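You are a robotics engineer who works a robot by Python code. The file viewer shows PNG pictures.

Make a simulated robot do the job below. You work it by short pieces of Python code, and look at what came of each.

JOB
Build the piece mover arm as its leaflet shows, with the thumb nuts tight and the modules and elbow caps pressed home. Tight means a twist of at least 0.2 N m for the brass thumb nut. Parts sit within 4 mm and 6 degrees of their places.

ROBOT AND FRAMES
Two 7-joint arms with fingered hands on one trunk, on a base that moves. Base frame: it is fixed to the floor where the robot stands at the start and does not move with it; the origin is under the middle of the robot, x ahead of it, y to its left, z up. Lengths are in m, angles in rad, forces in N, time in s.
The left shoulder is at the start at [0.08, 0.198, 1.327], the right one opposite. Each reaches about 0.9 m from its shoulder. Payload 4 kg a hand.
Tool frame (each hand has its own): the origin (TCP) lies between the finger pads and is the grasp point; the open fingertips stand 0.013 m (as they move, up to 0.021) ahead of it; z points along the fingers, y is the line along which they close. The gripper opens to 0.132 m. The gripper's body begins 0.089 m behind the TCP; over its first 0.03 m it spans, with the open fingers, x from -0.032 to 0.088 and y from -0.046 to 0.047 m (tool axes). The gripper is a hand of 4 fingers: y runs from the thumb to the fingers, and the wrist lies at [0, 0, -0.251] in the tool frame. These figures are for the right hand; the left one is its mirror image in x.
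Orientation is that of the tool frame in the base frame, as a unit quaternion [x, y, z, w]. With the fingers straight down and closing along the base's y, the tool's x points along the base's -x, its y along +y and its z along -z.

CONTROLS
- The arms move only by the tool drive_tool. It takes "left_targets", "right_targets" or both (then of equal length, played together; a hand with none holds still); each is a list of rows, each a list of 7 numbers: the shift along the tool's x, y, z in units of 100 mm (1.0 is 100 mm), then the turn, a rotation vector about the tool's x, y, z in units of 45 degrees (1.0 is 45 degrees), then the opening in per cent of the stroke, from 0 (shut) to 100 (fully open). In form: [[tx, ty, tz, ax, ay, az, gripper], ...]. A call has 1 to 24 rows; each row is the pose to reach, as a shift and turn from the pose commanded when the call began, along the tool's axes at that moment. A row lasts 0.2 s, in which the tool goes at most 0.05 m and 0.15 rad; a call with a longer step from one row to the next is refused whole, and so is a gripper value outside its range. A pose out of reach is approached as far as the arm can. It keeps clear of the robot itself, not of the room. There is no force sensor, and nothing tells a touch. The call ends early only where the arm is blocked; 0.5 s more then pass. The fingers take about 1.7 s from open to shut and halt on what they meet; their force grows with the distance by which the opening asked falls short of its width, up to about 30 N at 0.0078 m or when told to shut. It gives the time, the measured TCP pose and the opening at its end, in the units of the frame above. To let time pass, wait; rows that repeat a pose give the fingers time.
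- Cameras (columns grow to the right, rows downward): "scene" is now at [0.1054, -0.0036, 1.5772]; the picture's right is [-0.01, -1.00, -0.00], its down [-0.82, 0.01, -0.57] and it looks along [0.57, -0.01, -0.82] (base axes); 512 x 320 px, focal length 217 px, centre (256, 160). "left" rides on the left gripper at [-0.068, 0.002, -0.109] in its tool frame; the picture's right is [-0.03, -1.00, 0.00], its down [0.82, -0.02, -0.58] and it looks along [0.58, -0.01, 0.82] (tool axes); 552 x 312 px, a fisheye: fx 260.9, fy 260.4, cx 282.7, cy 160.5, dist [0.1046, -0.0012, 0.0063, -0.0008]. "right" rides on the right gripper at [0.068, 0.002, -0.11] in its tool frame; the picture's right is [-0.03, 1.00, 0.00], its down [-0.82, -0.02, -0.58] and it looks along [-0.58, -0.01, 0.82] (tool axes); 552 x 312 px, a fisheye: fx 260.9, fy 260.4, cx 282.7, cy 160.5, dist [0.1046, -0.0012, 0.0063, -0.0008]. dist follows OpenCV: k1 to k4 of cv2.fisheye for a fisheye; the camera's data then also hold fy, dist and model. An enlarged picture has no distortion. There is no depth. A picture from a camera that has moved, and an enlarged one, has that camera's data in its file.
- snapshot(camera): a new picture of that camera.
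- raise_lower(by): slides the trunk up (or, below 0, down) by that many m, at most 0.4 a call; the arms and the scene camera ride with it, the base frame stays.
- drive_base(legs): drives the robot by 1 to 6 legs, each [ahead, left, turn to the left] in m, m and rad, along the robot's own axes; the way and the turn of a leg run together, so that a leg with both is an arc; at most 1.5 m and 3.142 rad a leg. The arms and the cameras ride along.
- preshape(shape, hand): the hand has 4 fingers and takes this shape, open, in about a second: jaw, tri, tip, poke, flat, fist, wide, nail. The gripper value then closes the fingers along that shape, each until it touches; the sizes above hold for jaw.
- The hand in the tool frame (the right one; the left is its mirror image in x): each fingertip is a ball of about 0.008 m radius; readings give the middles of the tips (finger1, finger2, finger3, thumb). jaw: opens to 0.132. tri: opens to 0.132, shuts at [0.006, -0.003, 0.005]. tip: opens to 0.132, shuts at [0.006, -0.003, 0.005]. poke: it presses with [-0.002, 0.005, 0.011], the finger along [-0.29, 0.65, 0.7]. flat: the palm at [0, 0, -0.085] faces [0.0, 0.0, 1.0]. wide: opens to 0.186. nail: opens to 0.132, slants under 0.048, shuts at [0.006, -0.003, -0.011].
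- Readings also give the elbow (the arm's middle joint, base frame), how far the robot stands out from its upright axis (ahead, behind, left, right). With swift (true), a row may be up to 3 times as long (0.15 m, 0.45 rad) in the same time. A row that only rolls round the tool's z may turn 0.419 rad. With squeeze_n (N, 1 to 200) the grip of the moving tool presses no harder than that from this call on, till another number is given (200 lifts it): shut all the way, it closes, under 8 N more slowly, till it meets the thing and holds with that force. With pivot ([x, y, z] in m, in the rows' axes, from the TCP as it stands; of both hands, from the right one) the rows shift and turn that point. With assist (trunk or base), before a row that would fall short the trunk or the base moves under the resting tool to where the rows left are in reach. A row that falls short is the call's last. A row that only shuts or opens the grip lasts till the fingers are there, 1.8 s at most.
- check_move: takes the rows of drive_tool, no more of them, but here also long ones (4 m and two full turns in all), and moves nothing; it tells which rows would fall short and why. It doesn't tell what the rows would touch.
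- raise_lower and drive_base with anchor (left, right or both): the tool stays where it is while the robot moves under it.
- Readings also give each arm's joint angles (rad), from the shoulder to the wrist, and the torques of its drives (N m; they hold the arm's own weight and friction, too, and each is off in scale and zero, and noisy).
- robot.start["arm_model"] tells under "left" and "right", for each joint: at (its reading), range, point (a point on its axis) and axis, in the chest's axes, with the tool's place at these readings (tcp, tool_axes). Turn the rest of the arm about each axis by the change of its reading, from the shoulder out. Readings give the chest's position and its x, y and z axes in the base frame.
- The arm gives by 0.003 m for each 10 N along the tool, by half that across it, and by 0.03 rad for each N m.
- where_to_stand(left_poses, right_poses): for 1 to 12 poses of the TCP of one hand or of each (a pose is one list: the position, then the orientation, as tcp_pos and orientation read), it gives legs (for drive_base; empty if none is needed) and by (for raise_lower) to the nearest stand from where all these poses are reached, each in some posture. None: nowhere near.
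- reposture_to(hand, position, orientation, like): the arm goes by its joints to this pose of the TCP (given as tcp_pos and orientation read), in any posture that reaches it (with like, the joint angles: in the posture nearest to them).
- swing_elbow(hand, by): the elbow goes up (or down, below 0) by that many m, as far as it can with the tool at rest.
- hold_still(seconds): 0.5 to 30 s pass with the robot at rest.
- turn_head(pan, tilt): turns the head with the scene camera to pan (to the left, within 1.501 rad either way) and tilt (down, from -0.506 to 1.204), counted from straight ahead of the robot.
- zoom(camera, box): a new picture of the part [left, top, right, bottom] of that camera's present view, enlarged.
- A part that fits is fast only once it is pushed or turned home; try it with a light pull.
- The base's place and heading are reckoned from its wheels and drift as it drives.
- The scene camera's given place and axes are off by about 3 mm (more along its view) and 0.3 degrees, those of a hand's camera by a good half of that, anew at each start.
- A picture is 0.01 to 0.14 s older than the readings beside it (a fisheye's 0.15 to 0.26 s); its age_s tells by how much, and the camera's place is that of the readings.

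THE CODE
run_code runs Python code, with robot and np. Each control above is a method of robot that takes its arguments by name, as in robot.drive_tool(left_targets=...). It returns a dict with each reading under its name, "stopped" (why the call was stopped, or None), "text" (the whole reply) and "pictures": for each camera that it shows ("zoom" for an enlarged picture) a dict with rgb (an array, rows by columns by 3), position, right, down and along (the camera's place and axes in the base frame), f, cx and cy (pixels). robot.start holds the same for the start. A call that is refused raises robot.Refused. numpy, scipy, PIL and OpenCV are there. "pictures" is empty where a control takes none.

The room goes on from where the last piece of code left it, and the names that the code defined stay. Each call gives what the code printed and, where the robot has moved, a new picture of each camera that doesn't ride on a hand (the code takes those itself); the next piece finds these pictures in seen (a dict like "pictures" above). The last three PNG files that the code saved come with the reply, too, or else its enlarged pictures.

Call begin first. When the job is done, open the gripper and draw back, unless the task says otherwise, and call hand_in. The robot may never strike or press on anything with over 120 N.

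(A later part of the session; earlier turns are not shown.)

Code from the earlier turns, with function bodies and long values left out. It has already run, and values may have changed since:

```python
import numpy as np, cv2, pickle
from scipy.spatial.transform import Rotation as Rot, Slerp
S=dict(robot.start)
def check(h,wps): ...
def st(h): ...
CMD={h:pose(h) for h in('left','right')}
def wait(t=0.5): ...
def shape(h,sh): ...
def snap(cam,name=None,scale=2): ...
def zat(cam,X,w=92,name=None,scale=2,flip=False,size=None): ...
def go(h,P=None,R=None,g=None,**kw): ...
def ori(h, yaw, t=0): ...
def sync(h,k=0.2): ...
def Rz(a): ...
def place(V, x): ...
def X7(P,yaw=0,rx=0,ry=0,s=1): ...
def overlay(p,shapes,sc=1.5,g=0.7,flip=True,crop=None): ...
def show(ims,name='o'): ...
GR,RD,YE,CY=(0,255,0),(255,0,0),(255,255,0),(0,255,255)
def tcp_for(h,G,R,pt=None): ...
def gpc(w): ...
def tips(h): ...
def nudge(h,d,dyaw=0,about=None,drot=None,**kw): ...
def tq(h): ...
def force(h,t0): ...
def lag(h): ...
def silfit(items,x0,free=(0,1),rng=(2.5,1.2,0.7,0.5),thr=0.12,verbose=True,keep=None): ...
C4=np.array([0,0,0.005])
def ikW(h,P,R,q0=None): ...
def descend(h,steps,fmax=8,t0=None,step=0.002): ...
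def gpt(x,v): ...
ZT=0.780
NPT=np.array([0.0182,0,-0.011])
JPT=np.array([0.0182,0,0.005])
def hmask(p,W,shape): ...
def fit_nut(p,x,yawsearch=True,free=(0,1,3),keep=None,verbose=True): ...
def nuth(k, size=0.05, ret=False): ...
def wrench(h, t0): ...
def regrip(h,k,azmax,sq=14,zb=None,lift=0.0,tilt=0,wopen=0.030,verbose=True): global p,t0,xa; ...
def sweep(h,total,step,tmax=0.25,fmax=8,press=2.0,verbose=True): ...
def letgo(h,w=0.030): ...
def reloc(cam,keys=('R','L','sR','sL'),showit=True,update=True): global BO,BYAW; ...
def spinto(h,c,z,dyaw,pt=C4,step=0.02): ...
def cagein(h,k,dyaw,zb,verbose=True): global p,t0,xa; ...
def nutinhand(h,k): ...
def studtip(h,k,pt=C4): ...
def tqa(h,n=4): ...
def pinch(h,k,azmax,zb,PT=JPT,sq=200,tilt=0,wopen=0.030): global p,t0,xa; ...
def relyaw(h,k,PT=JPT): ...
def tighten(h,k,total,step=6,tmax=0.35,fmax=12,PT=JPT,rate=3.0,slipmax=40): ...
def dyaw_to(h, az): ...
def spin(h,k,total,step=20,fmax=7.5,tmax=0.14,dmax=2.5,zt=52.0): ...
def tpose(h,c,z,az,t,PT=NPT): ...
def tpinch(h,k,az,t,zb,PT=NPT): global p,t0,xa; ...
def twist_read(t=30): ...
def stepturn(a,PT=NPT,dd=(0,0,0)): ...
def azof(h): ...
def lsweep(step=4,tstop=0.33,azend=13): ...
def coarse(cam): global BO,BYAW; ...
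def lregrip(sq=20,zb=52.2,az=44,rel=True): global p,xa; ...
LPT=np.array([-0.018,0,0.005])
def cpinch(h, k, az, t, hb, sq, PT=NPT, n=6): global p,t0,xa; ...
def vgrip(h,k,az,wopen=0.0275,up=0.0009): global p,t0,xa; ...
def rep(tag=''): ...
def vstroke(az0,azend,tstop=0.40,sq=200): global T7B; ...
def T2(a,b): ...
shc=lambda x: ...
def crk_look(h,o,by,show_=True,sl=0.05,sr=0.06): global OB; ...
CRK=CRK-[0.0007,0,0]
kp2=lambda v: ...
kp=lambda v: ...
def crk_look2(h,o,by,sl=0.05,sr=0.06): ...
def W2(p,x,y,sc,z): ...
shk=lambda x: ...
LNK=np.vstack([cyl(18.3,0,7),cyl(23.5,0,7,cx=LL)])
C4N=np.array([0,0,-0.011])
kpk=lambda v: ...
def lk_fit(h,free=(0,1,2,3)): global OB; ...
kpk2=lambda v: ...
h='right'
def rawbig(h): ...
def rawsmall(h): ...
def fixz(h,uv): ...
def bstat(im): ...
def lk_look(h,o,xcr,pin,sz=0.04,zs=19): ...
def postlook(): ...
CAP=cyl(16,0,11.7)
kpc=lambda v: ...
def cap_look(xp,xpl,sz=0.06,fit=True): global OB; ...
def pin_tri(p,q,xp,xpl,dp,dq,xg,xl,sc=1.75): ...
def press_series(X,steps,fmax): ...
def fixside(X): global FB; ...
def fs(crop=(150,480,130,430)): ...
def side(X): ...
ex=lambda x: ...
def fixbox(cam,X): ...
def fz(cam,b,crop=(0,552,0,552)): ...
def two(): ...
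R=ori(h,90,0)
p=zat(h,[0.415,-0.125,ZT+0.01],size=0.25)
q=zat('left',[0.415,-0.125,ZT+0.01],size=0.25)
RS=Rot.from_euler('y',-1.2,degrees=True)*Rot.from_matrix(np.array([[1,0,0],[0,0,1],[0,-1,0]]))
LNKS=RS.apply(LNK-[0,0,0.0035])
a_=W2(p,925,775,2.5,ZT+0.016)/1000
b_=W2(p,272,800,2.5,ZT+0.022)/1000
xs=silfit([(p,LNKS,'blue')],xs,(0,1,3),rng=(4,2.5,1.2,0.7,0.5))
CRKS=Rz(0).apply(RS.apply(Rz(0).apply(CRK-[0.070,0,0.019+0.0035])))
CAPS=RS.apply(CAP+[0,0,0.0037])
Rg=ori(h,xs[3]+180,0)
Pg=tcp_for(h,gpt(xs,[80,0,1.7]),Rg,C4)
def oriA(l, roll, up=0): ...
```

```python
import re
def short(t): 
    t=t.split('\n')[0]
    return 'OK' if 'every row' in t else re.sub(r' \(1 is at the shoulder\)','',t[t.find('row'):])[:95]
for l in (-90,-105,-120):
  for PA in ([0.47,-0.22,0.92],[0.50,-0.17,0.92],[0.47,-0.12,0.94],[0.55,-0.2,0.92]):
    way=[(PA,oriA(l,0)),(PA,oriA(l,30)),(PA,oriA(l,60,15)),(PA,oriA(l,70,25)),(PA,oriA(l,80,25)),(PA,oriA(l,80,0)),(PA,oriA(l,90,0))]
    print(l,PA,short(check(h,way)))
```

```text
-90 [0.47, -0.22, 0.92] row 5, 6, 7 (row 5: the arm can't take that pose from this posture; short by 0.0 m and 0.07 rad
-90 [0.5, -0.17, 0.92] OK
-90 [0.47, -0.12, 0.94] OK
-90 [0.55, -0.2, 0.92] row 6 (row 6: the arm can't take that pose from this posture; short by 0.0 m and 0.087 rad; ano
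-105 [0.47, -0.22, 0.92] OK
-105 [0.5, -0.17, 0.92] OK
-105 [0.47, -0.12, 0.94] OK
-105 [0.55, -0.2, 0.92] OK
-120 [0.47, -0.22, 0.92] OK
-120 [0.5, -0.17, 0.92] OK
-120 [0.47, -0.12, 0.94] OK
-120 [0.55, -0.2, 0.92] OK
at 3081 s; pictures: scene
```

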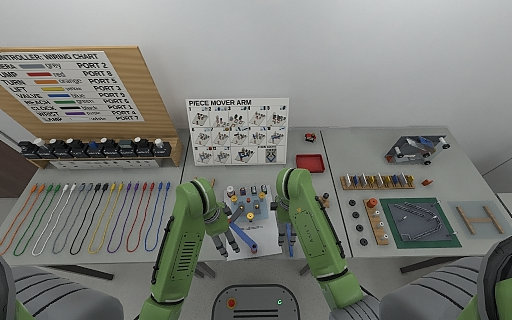

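```python
for c in ([0.511,-0.077,0.92],[0.491,-0.057,0.92]):
    qq,err=ikW('left',c,ori('left',-110,0)); print(qq.round(2),round(err,4))
go(h,g=gpc(0.028),squeeze_n=15)
go(h,[0.39,-0.13,0.89],ori(h,50,0),step=0.02); go(h,Pg+[0,0,0.06],Rg,step=0.015); wait(); sync(h,0.4); go(h,Pg+[0,0,0.03],Rg,step=0.01); wait(0.8); st(h); print(tips(h))
p=zat(h,gpt(xs,[55,0,2]),size=0.2)
y=silfit([(p,LNKS,'blue')],xs,(0,1,3),rng=(3,1.5,0.8,0.5))
show(overlay(p,[(place(LNKS,y),GR),(place(CRKS,y),CY),(place(CAPS,y),YE)],2),'o')
```

```text
[-0.64  0.17  0.54  1.2   2.19  2.45 -0.65] 0.0
[-0.64  0.04  0.62  1.27  2.15  2.5  -0.7 ] 0.0
right t=3089.6 [ 0.3802 -0.1279  0.8272] z [-0.0041 -0.0017 -1.    ] yaw 1.7 w 0.0276 q [-0.274 -0.661  0.71   1.642  2.429  2.089  1.103]
[[18.7, 22.1, 4.4], [-18.2, 21.1, 5.1], [-18.1, -22.1, 5.5], [17.8, -22.0, 4.9]]
fit [ 460.  -125.7  789.2] ang [-178.6    0.     0. ] s 1.000 d [-0.4 -0.   0. ] n 167/373 med 0.07
at 3090 s; pictures: scene, o.png
```

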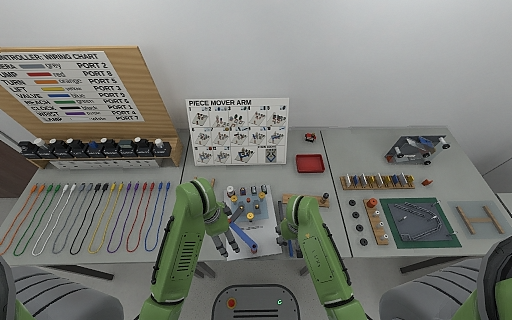

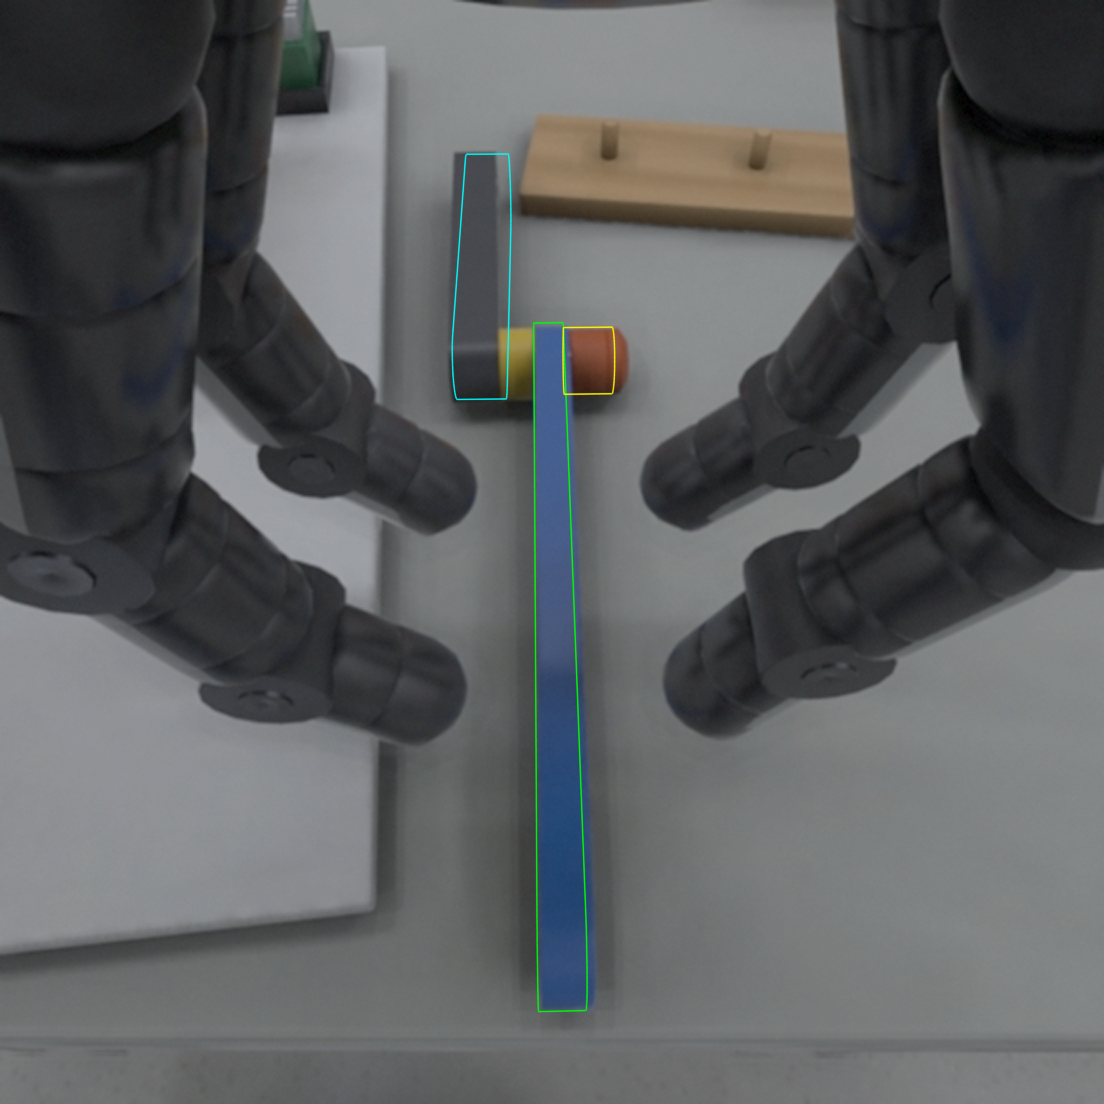

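```python
xs=y; q=zat(h,gpt(xs,[0,0,2]),size=0.05)
show(overlay(q,[],2),'o')
for nm,(x_,y_) in dict(a=(300,550),b=(800,550)).items(): print(W2(q,x_,y_,2,ZT+0.009))
```

```text
[ 463.2087 -108.3786  789.    ]
[ 463.5407 -142.2522  789.    ]
at 3090 s; pictures: o.png
```

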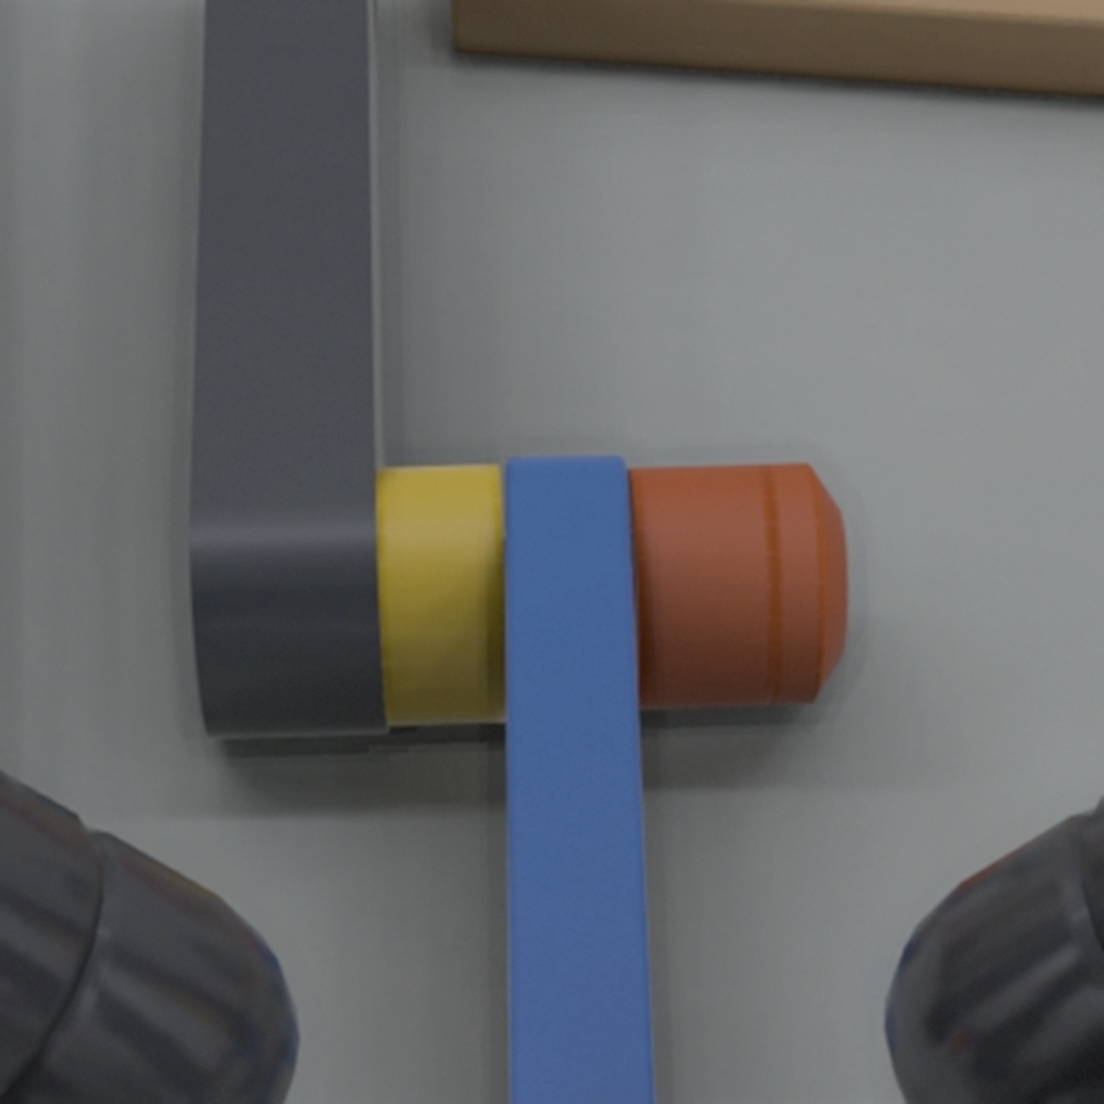

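```python
e=tcp_for(h,gpt(xs,[80,0.4,1.8]),Rg,C4)-p['P']; print(e*1000)
nudge(h,[e[0],e[1],e[2]+0.005],step=0.006); wait(); t0=tq(h)
descend(h,[-0.003,-0.002],fmax=1.5,t0=t0)
p=zat(h,gpt(xs,[55,0,2]),size=0.2); y=silfit([(p,LNKS,'blue')],xs,(0,1,3),rng=(2,1,0.5))
e=tcp_for(h,gpt(y,[80,0.3,1.8]),Rg,C4)-p['P']; print(e*1000)
show(overlay(p,[(place(LNKS,y),GR)],2),'o')
```

```text
[ -0.1722   0.2391 -30.6783]
z 9.1 lag [-1.3 -0.1 -0.1] F [ 0.1  0.  -0.4]
z 7.0 lag [-0.6 -0.2 -0.2] F [-0.1  0.5 -1.5]
fit [ 459.9 -125.8  789.2] ang [-178.6    0.     0. ] s 1.000 d [-0.1 -0.   0. ] n 158/354 med 0.07
[-0.0677 -0.1463  0.9943]
at 3094 s; pictures: scene, o.png
```

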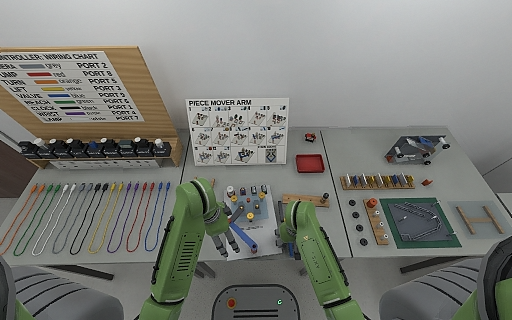

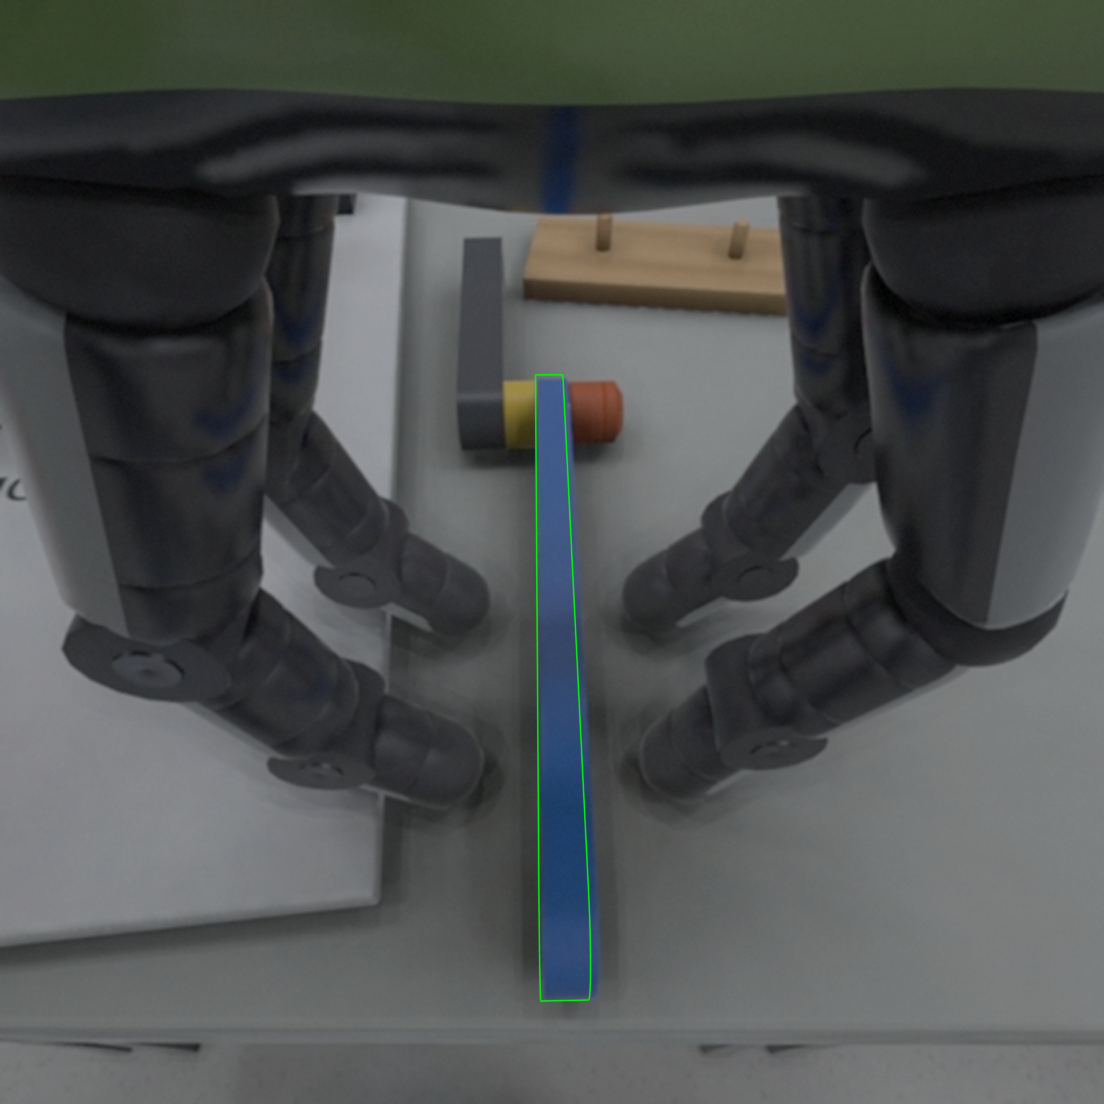

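```python
import inspect
st('right'); st('left')
```

```text
right t=3093.7 [ 0.3796 -0.1278  0.795 ] z [-0.0022 -0.0018 -1.    ] yaw 1.7 w 0.0276 q [-0.276 -0.613  0.627  1.595  2.496  1.967  1.173]
left t=3093.7 [0.3849 0.0937 0.931 ] z [ 0.0425 -0.1358 -0.9898] yaw 108.2 w 0.1317 q [-0.295 -0.616  0.714  1.943  2.239  2.56  -0.368]
at 3094 s; pictures: none, as the robot has not moved
```

```python
snap('scene','s',2); snap('right','r',2); snap('left','l',2)
print(C4,C4N,JPT,LPT,NPT,xs)
```

```text
[0.    0.    0.005] [ 0.     0.    -0.011] [0.0182 0.     0.005 ] [-0.018  0.     0.005] [ 0.0182  0.     -0.011 ] [   0.46     -0.1257    0.7892 -178.623     0.        0.        1.    ]
at 3094 s; pictures: s.png, r.png, l.png
```

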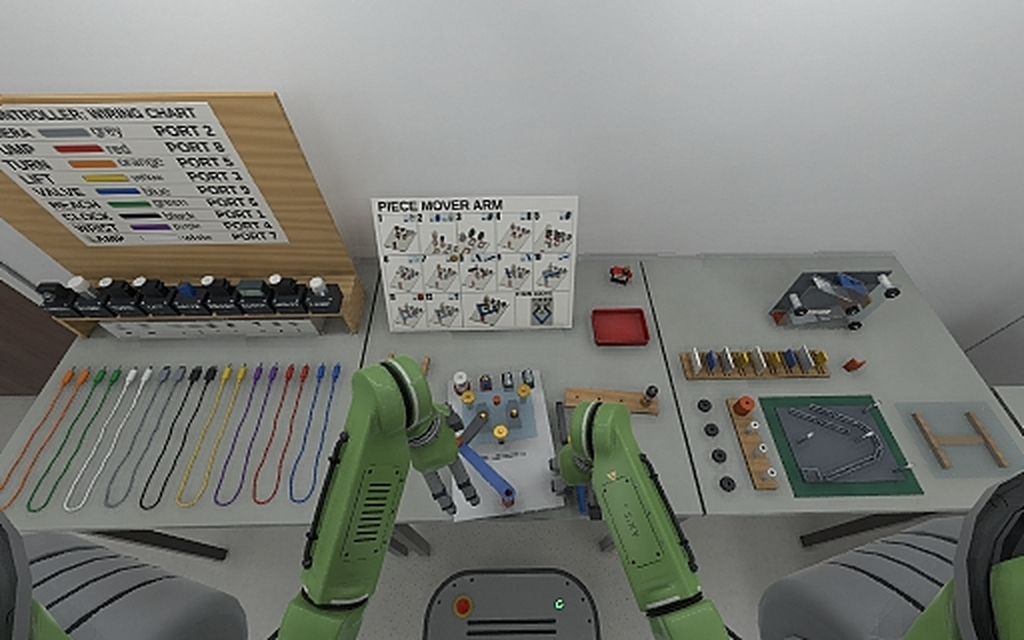

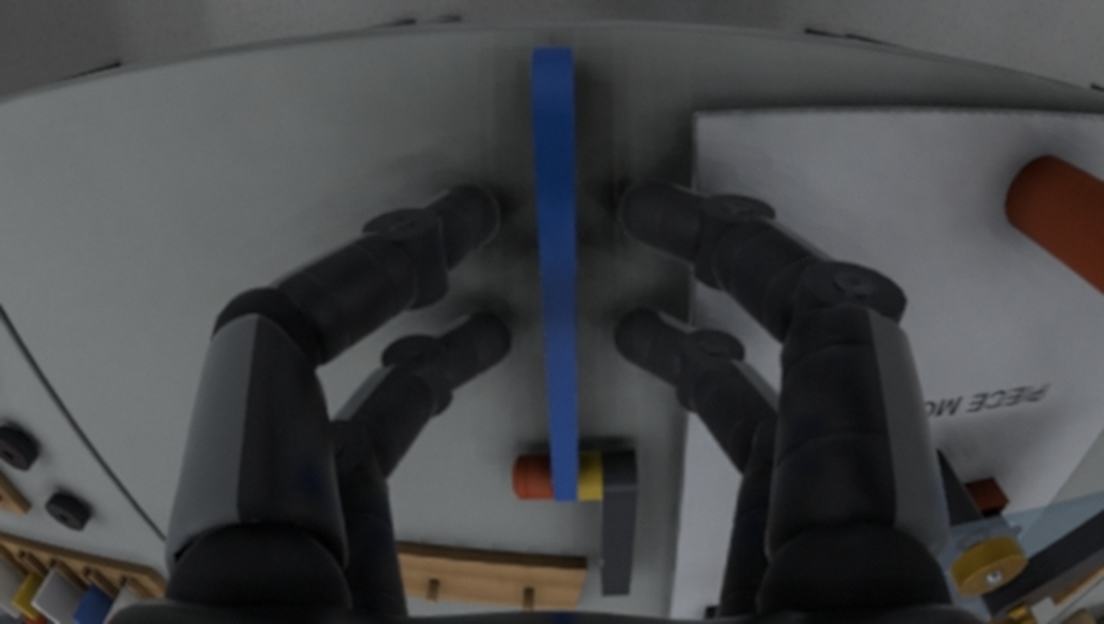

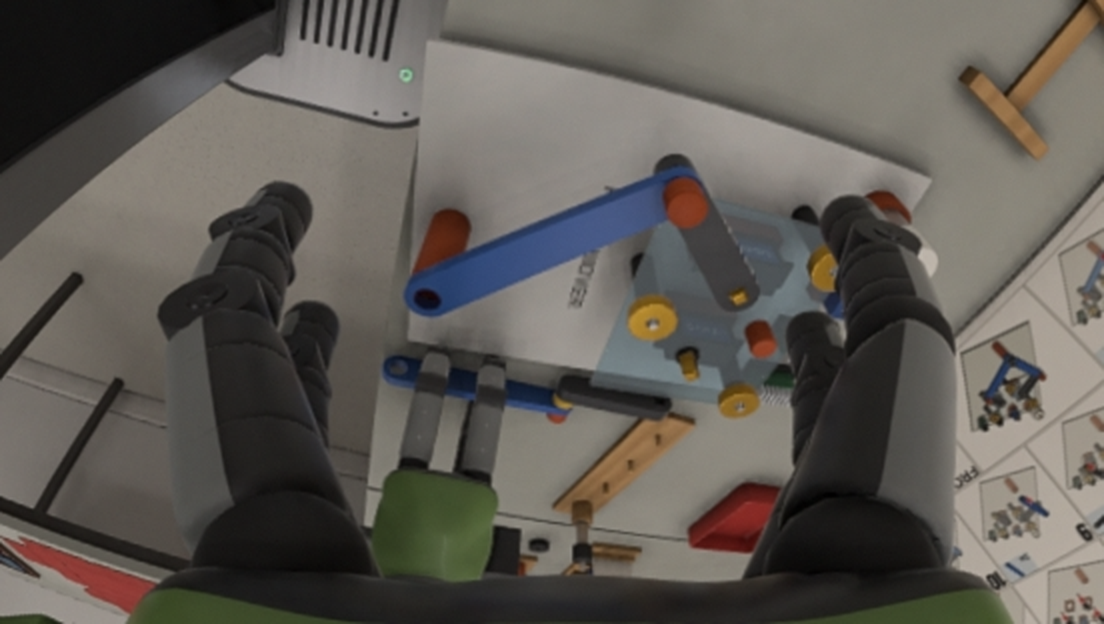

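```python
h='right'
print(lag(h))
nudge(h,[0,0,0.0012],step=0.002); wait()
t0=tq(h)
go(h,g=gpc(0.016),squeeze_n=6); wait(0.6)
go(h,g=0,squeeze_n=6); wait(1.0); print(tips(h),force(h,t0).round(1))
go(h,g=0,squeeze_n=20); wait(1.0); print(tips(h),force(h,t0).round(1)); st(h)
p=snap('right','r',2)
```

```text
[-0.5804 -0.1816 -0.1717]
[[18.3, 11.0, 4.7], [-18.2, 11.2, 5.5], [-17.6, -8.8, 4.4], [18.5, -8.7, 6.1]] [ 0.2 -0.1  0.1]
[[18.4, 10.4, 4.5], [-18.3, 8.4, 5.0], [-18.4, -8.2, 4.1], [17.9, -6.5, 5.4]] [ 0.  -0.1  0.6]
right t=3100.5 [ 0.3795 -0.1277  0.7951] z [-0.0022 -0.0018 -1.    ] yaw 1.7 w 0.0016 q [-0.276 -0.614  0.63   1.597  2.492  1.972  1.169]
at 3100 s; pictures: scene, r.png
```

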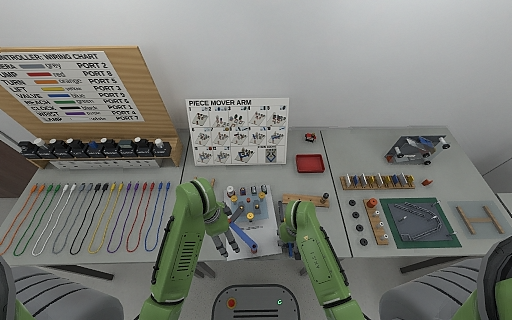

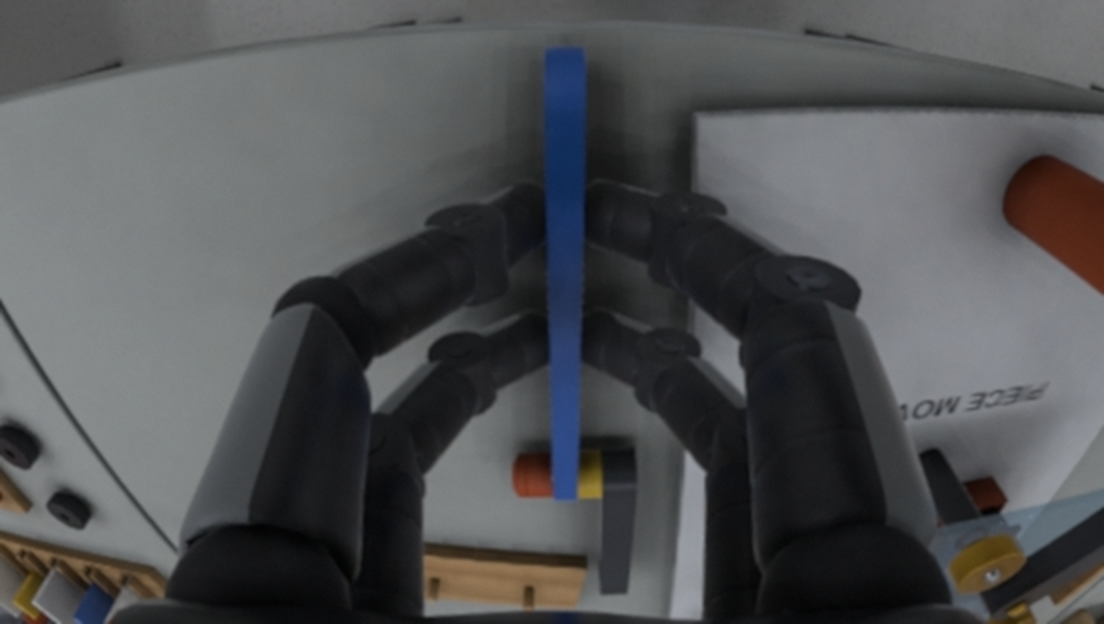

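```python
p0=p
nudge(h,[0,0,0.025],step=0.004); wait(); print(tips(h),force(h,t0).round(1))
p=snap('right'); q=zat('left',[0.45,-0.12,0.81],size=0.26)
show([overlay(p,[],1.6),overlay(q,[],1.6)],'o')
```

```text
[[18.4, 10.4, 4.5], [-18.3, 8.4, 5.0], [-18.4, -8.2, 4.1], [17.9, -6.5, 5.4]] [-0.1 -0.3  1.1]
at 3103 s; pictures: scene, o.png
```

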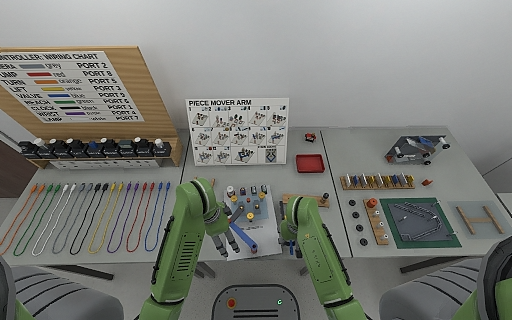

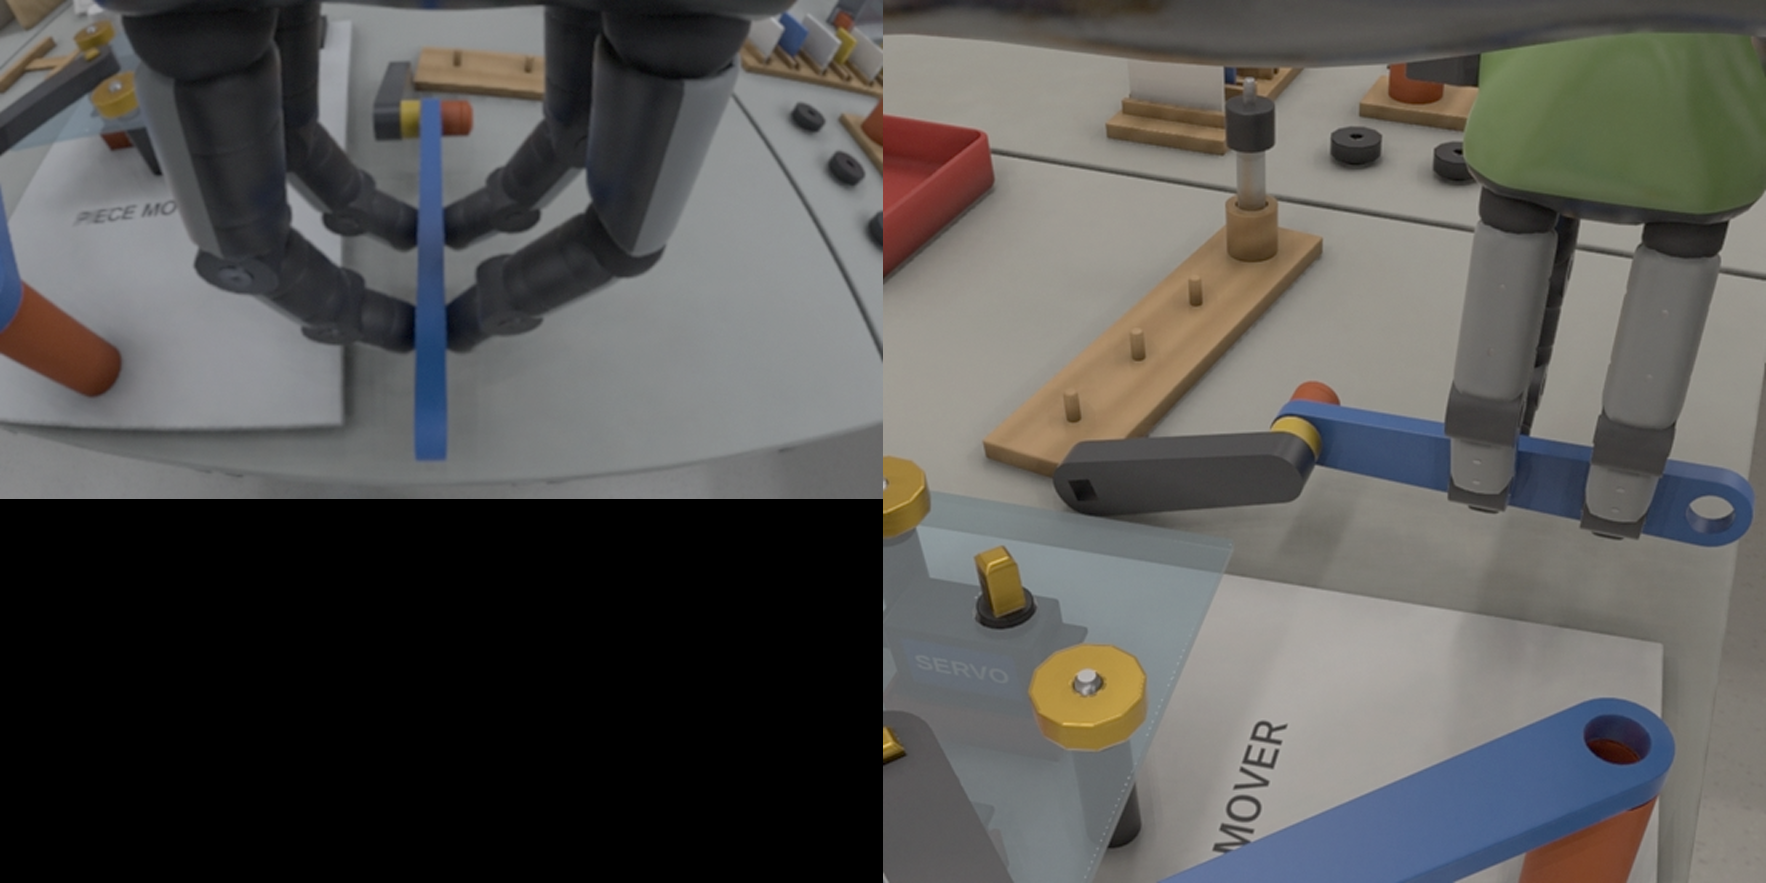

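```python
nudge(h,[0.0,-0.004,0.04],step=0.005); nudge(h,[0.02,-0.004,0.012],step=0.003); wait()
nudge(h,[0.0,-0.01,0.055],step=0.006); wait(1.0); print(tips(h),force(h,t0).round(1)); st(h)
p=snap('right'); q=zat('left',[0.46,-0.14,0.89],size=0.28)
show([overlay(p,[],1.6),overlay(q,[],1.6)],'o')
```

```text
[[18.4, 10.4, 4.5], [-18.3, 8.4, 5.0], [-18.4, -8.2, 4.1], [19.1, -7.4, 4.8]] [1.1 0.4 1.5]
right t=3110.6 [ 0.4006 -0.1457  0.9284] z [-0.0041 -0.0017 -1.    ] yaw 1.7 w 0.0016 q [-0.188 -0.771  1.065  1.63   2.159  2.496  0.749]
at 3111 s; pictures: scene, o.png
```

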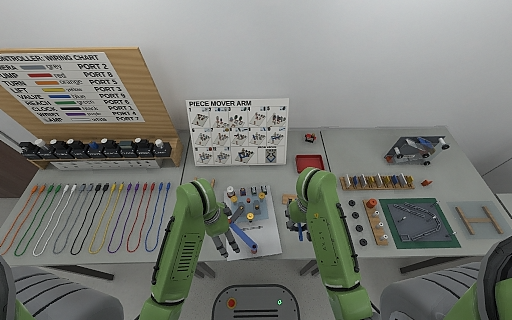

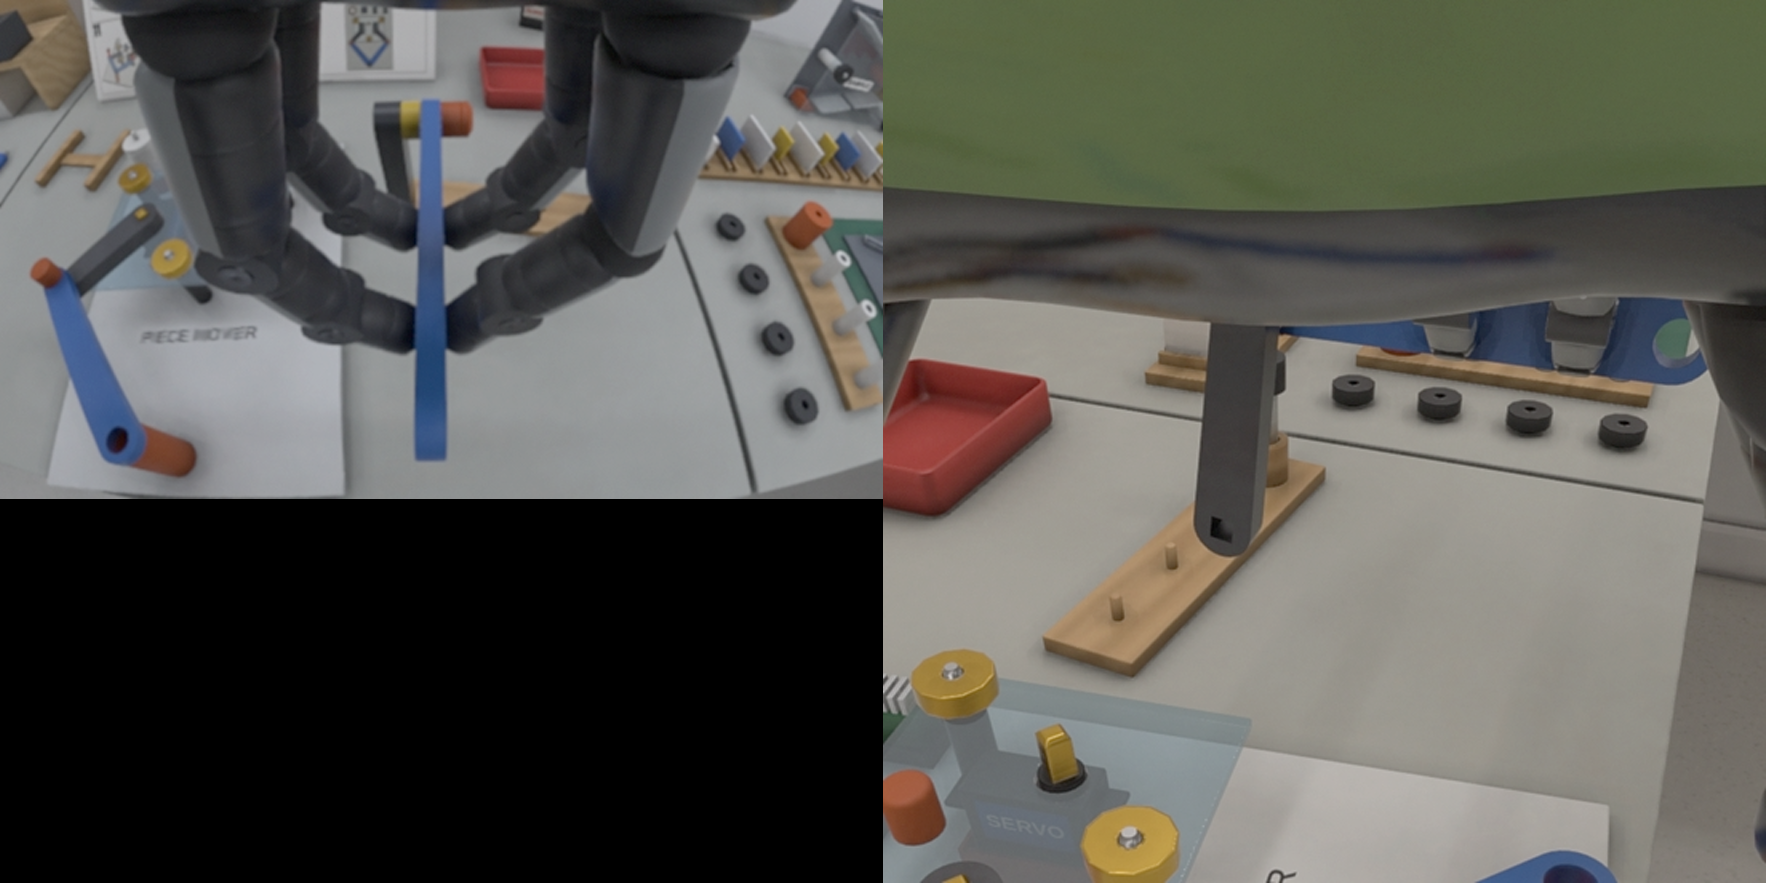

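```python
PA=np.array([0.46,-0.18,0.935]); l=-110
wps=[(PA,oriA(l,0))]+[(PA,oriA(l,r,u)) for r,u in [(30,0),(60,15),(70,25),(80,25),(80,0),(90,0)]]
print(check(h,wps))
go(h,PA,oriA(l,0),step=0.006,astep=0.05); wait(1.0); st(h); print(tips(h))
print(check(h,wps[1:]))
p=snap('right'); q=snap('left')
show([overlay(p,[],1.6),overlay(q,[],1.6)],'o')
```

```text
every row is in reach
right fingertips at the last pose, as now bent (base frame): [[0.674, -0.186, 0.925], [0.679, -0.15, 0.926], [0.678, -0.15, 0.943], [0.673, -0.187, 0.942]]
right t=3116.7 [ 0.4598 -0.1804  0.9345] z [ 0.0054 -0.0015 -1.    ] yaw 69.9 w 0.0015 q [-0.049 -0.702  1.292  1.278  2.251  2.37  -0.49 ]
[[18.4, 10.4, 4.5], [-18.3, 8.4, 5.0], [-18.4, -8.2, 4.1], [19.1, -7.4, 4.8]]
every row is in reach
right fingertips at the last pose, as now bent (base frame): [[0.674, -0.185, 0.925], [0.68, -0.149, 0.926], [0.679, -0.149, 0.943], [0.674, -0.186, 0.942]]
at 3117 s; pictures: scene, o.png
```

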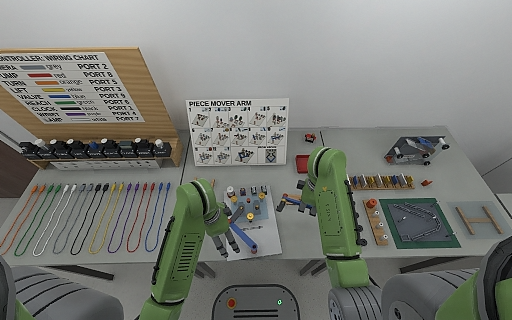

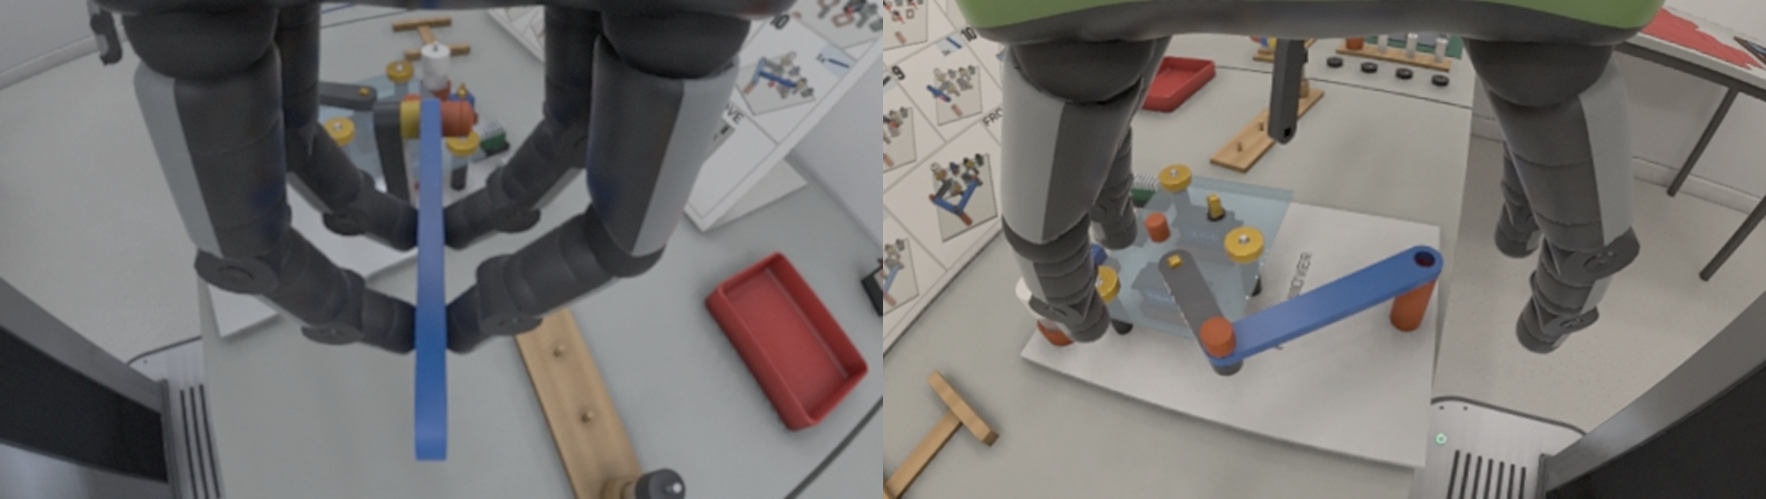

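```python
PA=np.array([0.46,-0.19,0.97])
seq=[(30,0),(60,15),(70,25),(80,25),(80,0),(90,0)]
wps=[(PA,oriA(l,0))]+[(PA,oriA(l,r,u)) for r,u in seq]
print(short(check(h,wps)))
# predicted hub position if the crank follows gravity
def hubpos(P,R):
    pin=P+R.apply([-0.080,0,0.005]); n=R.apply([0,1,0]); g=np.array([0,0,-1.]); g=g-n*(g@n); g/=max(np.linalg.norm(g),1e-6)
    return pin,n,pin+0.081*g
for P,R in wps: print([np.round(v,3) for v in hubpos(P,R)])
go(h,PA,oriA(l,0),step=0.008)
for r,u in seq[:2]:
    go(h,PA,oriA(l,r,u),astep=0.05); wait(); st(h); print(S['right_elbow'] if 'right_elbow' in S else '')
print(tips(h))
p=snap('right'); q=zat('scene',PA+[0,0.05,-0.03],size=0.4)
show([overlay(p,[],1.6),overlay(q,[],2,flip=False)],'o')
```

```text
OK
[array([ 0.487, -0.115,  0.965]), array([-0.94 ,  0.342,  0.   ]), array([ 0.487, -0.115,  0.884])]
[array([ 0.49 , -0.116,  0.966]), array([-0.814,  0.296, -0.5  ]), array([ 0.528, -0.13 ,  0.896])]
[array([ 0.49 , -0.119,  0.947]), array([-0.547, -0.04 , -0.837]), array([ 0.558, -0.115,  0.902])]
[array([ 0.489, -0.124,  0.935]), array([-0.457, -0.256, -0.852]), array([ 0.549, -0.09 ,  0.892])]
[array([ 0.489, -0.124,  0.935]), array([-0.306, -0.332, -0.893]), array([ 0.538, -0.071,  0.899])]
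[array([ 0.492, -0.117,  0.969]), array([-0.163,  0.059, -0.985]), array([ 0.567, -0.144,  0.955])]
[array([ 0.492, -0.117,  0.97 ]), array([ 0.,  0., -1.]), array([ 0.492, -0.117,  0.97 ])]
right t=3121.5 [ 0.461  -0.1895  0.9683] z [ 0.4665 -0.1742 -0.8672] yaw 69.9 w 0.0018 q [-0.236 -0.927  0.979  1.895  2.288  1.819 -0.031]
[0.2785, -0.2802, 1.1089]
right t=3124.8 [ 0.4598 -0.1896  0.9702] z [ 0.7692 -0.4191 -0.4823] yaw 94.5 w 0.0017 q [-0.726 -0.922  0.677  1.908  1.658  1.571  0.55 ]
[0.275, -0.355, 1.0995]
[[18.4, 10.4, 4.5], [-18.3, 8.4, 5.0], [-18.4, -8.2, 4.1], [18.4, -8.1, 4.6]]
at 3125 s; pictures: scene, o.png
```

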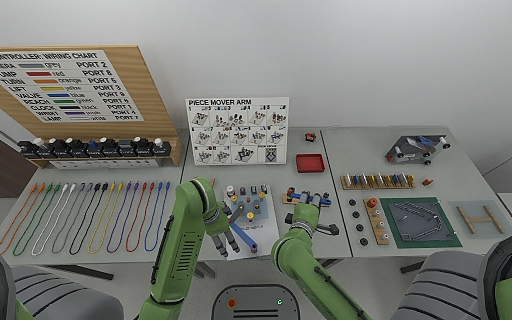

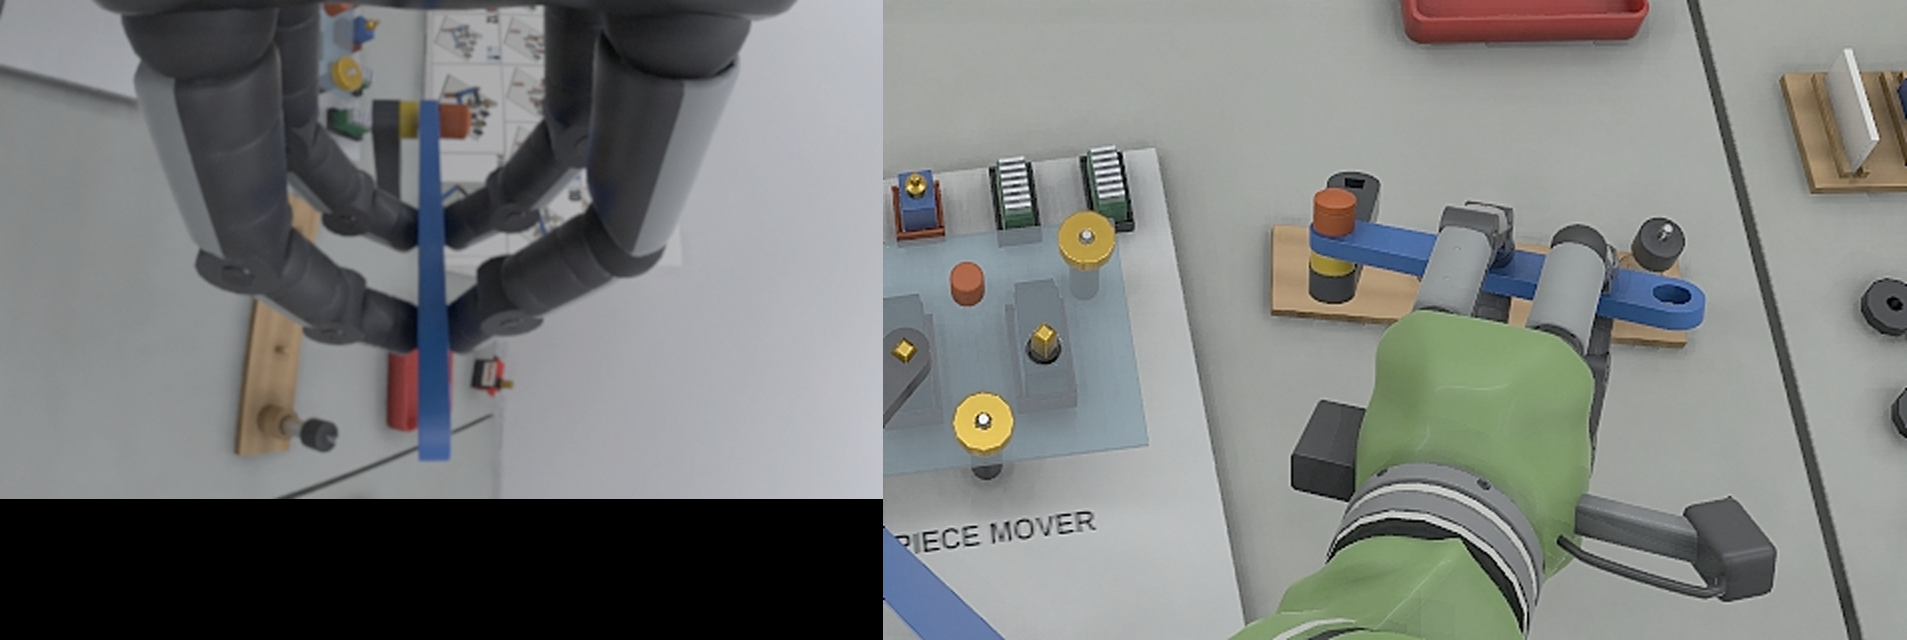

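```python
for s in [[(70,25),(80,25),(90,25),(90,0)],[(70,25),(80,35),(90,35),(90,0)],[(70,25),(80,25),(90,25),(100,25),(90,0)]]:
    print(s,short(check(h,[(PA,oriA(l,r,u)) for r,u in s])))
for r,u in [(70,25),(80,25)]:
    go(h,PA,oriA(l,r,u),astep=0.05); wait(); st(h)
print(tips(h),S['right_elbow'])
p=snap('right'); q=zat('scene',PA+[0,0.05,-0.03],size=0.4)
show([overlay(p,[],1.6),overlay(q,[],2,flip=False)],'o')
```

```text
[(70, 25), (80, 25), (90, 25), (90, 0)] OK
[(70, 25), (80, 35), (90, 35), (90, 0)] OK
[(70, 25), (80, 25), (90, 25), (100, 25), (90, 0)] OK
right t=3126.7 [ 0.4607 -0.1906  0.9713] z [ 0.8369 -0.4531 -0.3071] yaw 119.6 w 0.0017 q [-0.829 -0.892  0.613  1.81   1.415  1.581  0.607]
right t=3128.5 [ 0.4589 -0.1902  0.9705] z [ 0.8999 -0.4067 -0.1577] yaw 137.3 w 0.0017 q [-0.857 -0.876  0.524  1.759  1.25   1.499  0.815]
[[18.4, 10.4, 4.5], [-18.3, 8.4, 5.0], [-18.4, -8.2, 4.1], [18.4, -8.1, 4.6]] [0.2836, -0.3766, 1.0933]
at 3129 s; pictures: scene, o.png
```

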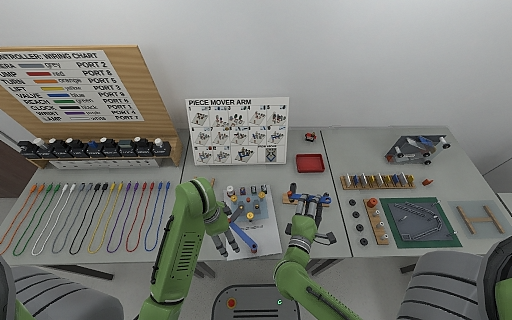

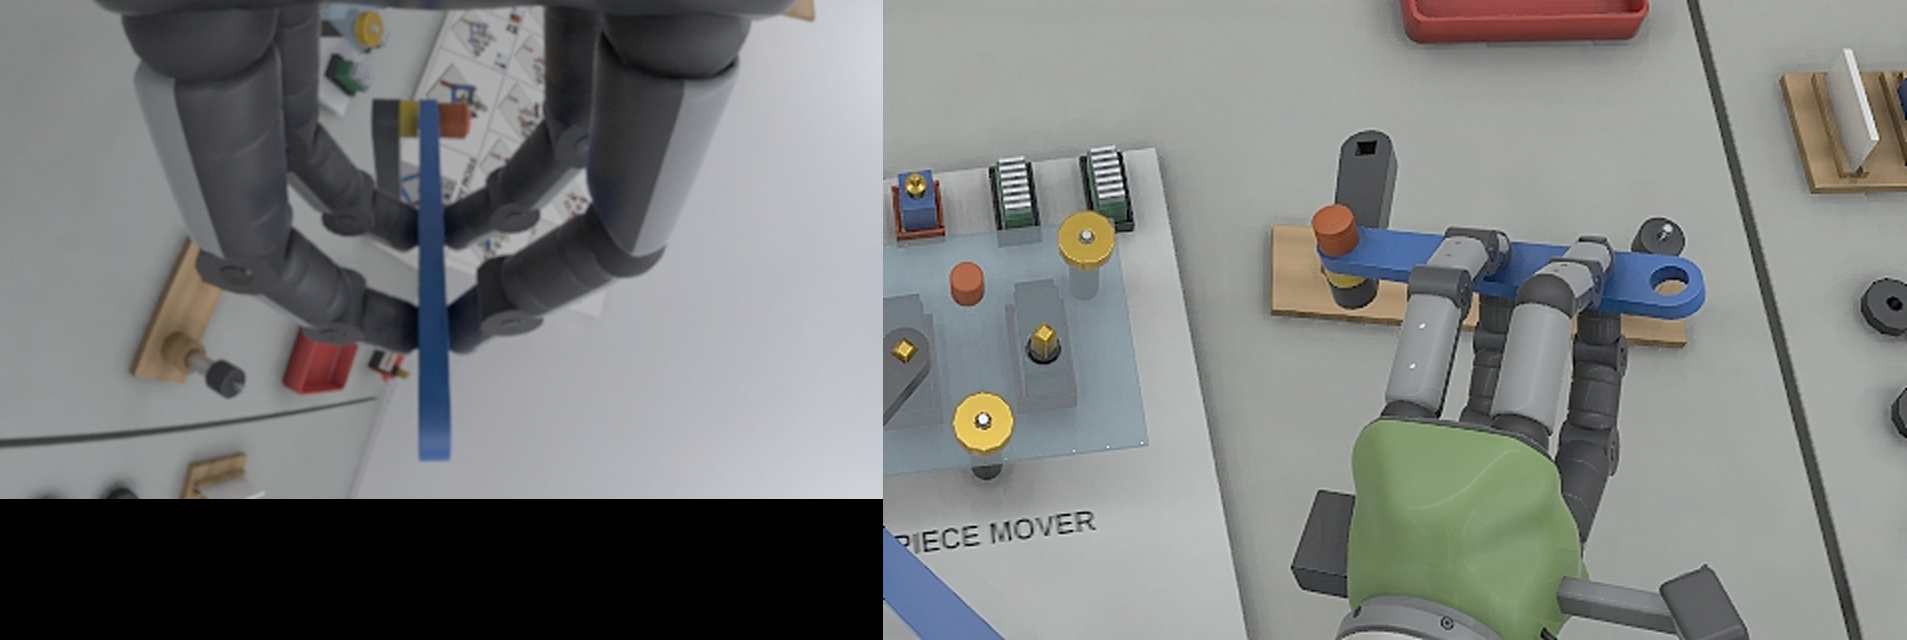

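```python
PB=np.array([0.46,-0.19,0.99])
s=[(85,25),(90,45),(90,70),(90,35),(90,0)]
print(short(check(h,[(PB,oriA(l,r,u)) for r,u in s])))
for r,u in s[:3]: print([np.round(v,3) for v in hubpos(PB,oriA(l,r,u))])
for r,u in s[:3]:
    go(h,PB,oriA(l,r,u),step=0.005,astep=0.04); wait(); st(h)
wait(1)
print(tips(h),S['right_elbow'])
p=snap('right'); q=zat('scene',PA+[0,0.05,-0.03],size=0.4)
show([overlay(p,[],1.6),overlay(q,[],2,flip=False)],'o')
```

```text
OK
[array([ 0.489, -0.124,  0.956]), array([-0.226, -0.366, -0.903]), array([ 0.528, -0.062,  0.921])]
[array([ 0.484, -0.139,  0.933]), array([-0.242, -0.664, -0.707]), array([ 0.504, -0.085,  0.876])]
[array([ 0.474, -0.166,  0.915]), array([-0.321, -0.883, -0.342]), array([ 0.484, -0.14 ,  0.839])]
right t=3130.8 [ 0.4609 -0.1906  0.9881] z [ 0.9233 -0.3762 -0.078 ] yaw 148.4 w 0.0017 q [-0.846 -0.894  0.506  1.778  1.169  1.454  0.874]
right t=3133.6 [ 0.4611 -0.1886  0.9906] z [ 0.941  -0.3384  0.0011] yaw 160.3 w 0.0017 q [-0.833 -0.899  0.501  1.721  1.066  1.41   0.653]
right t=3136.8 [ 0.4602 -0.1898  0.9883] z [ 0.9394 -0.3428  0.0008] yaw 160.0 w 0.0006 q [-0.836 -0.923  0.55   1.688  1.059  1.419  0.225]
[[18.4, 10.4, 4.5], [-18.3, 8.4, 5.0], [-18.4, -8.2, 4.1], [17.5, -7.7, 6.6]] [0.2766, -0.3808, 1.1052]
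at 3138 s; pictures: scene, o.png
```

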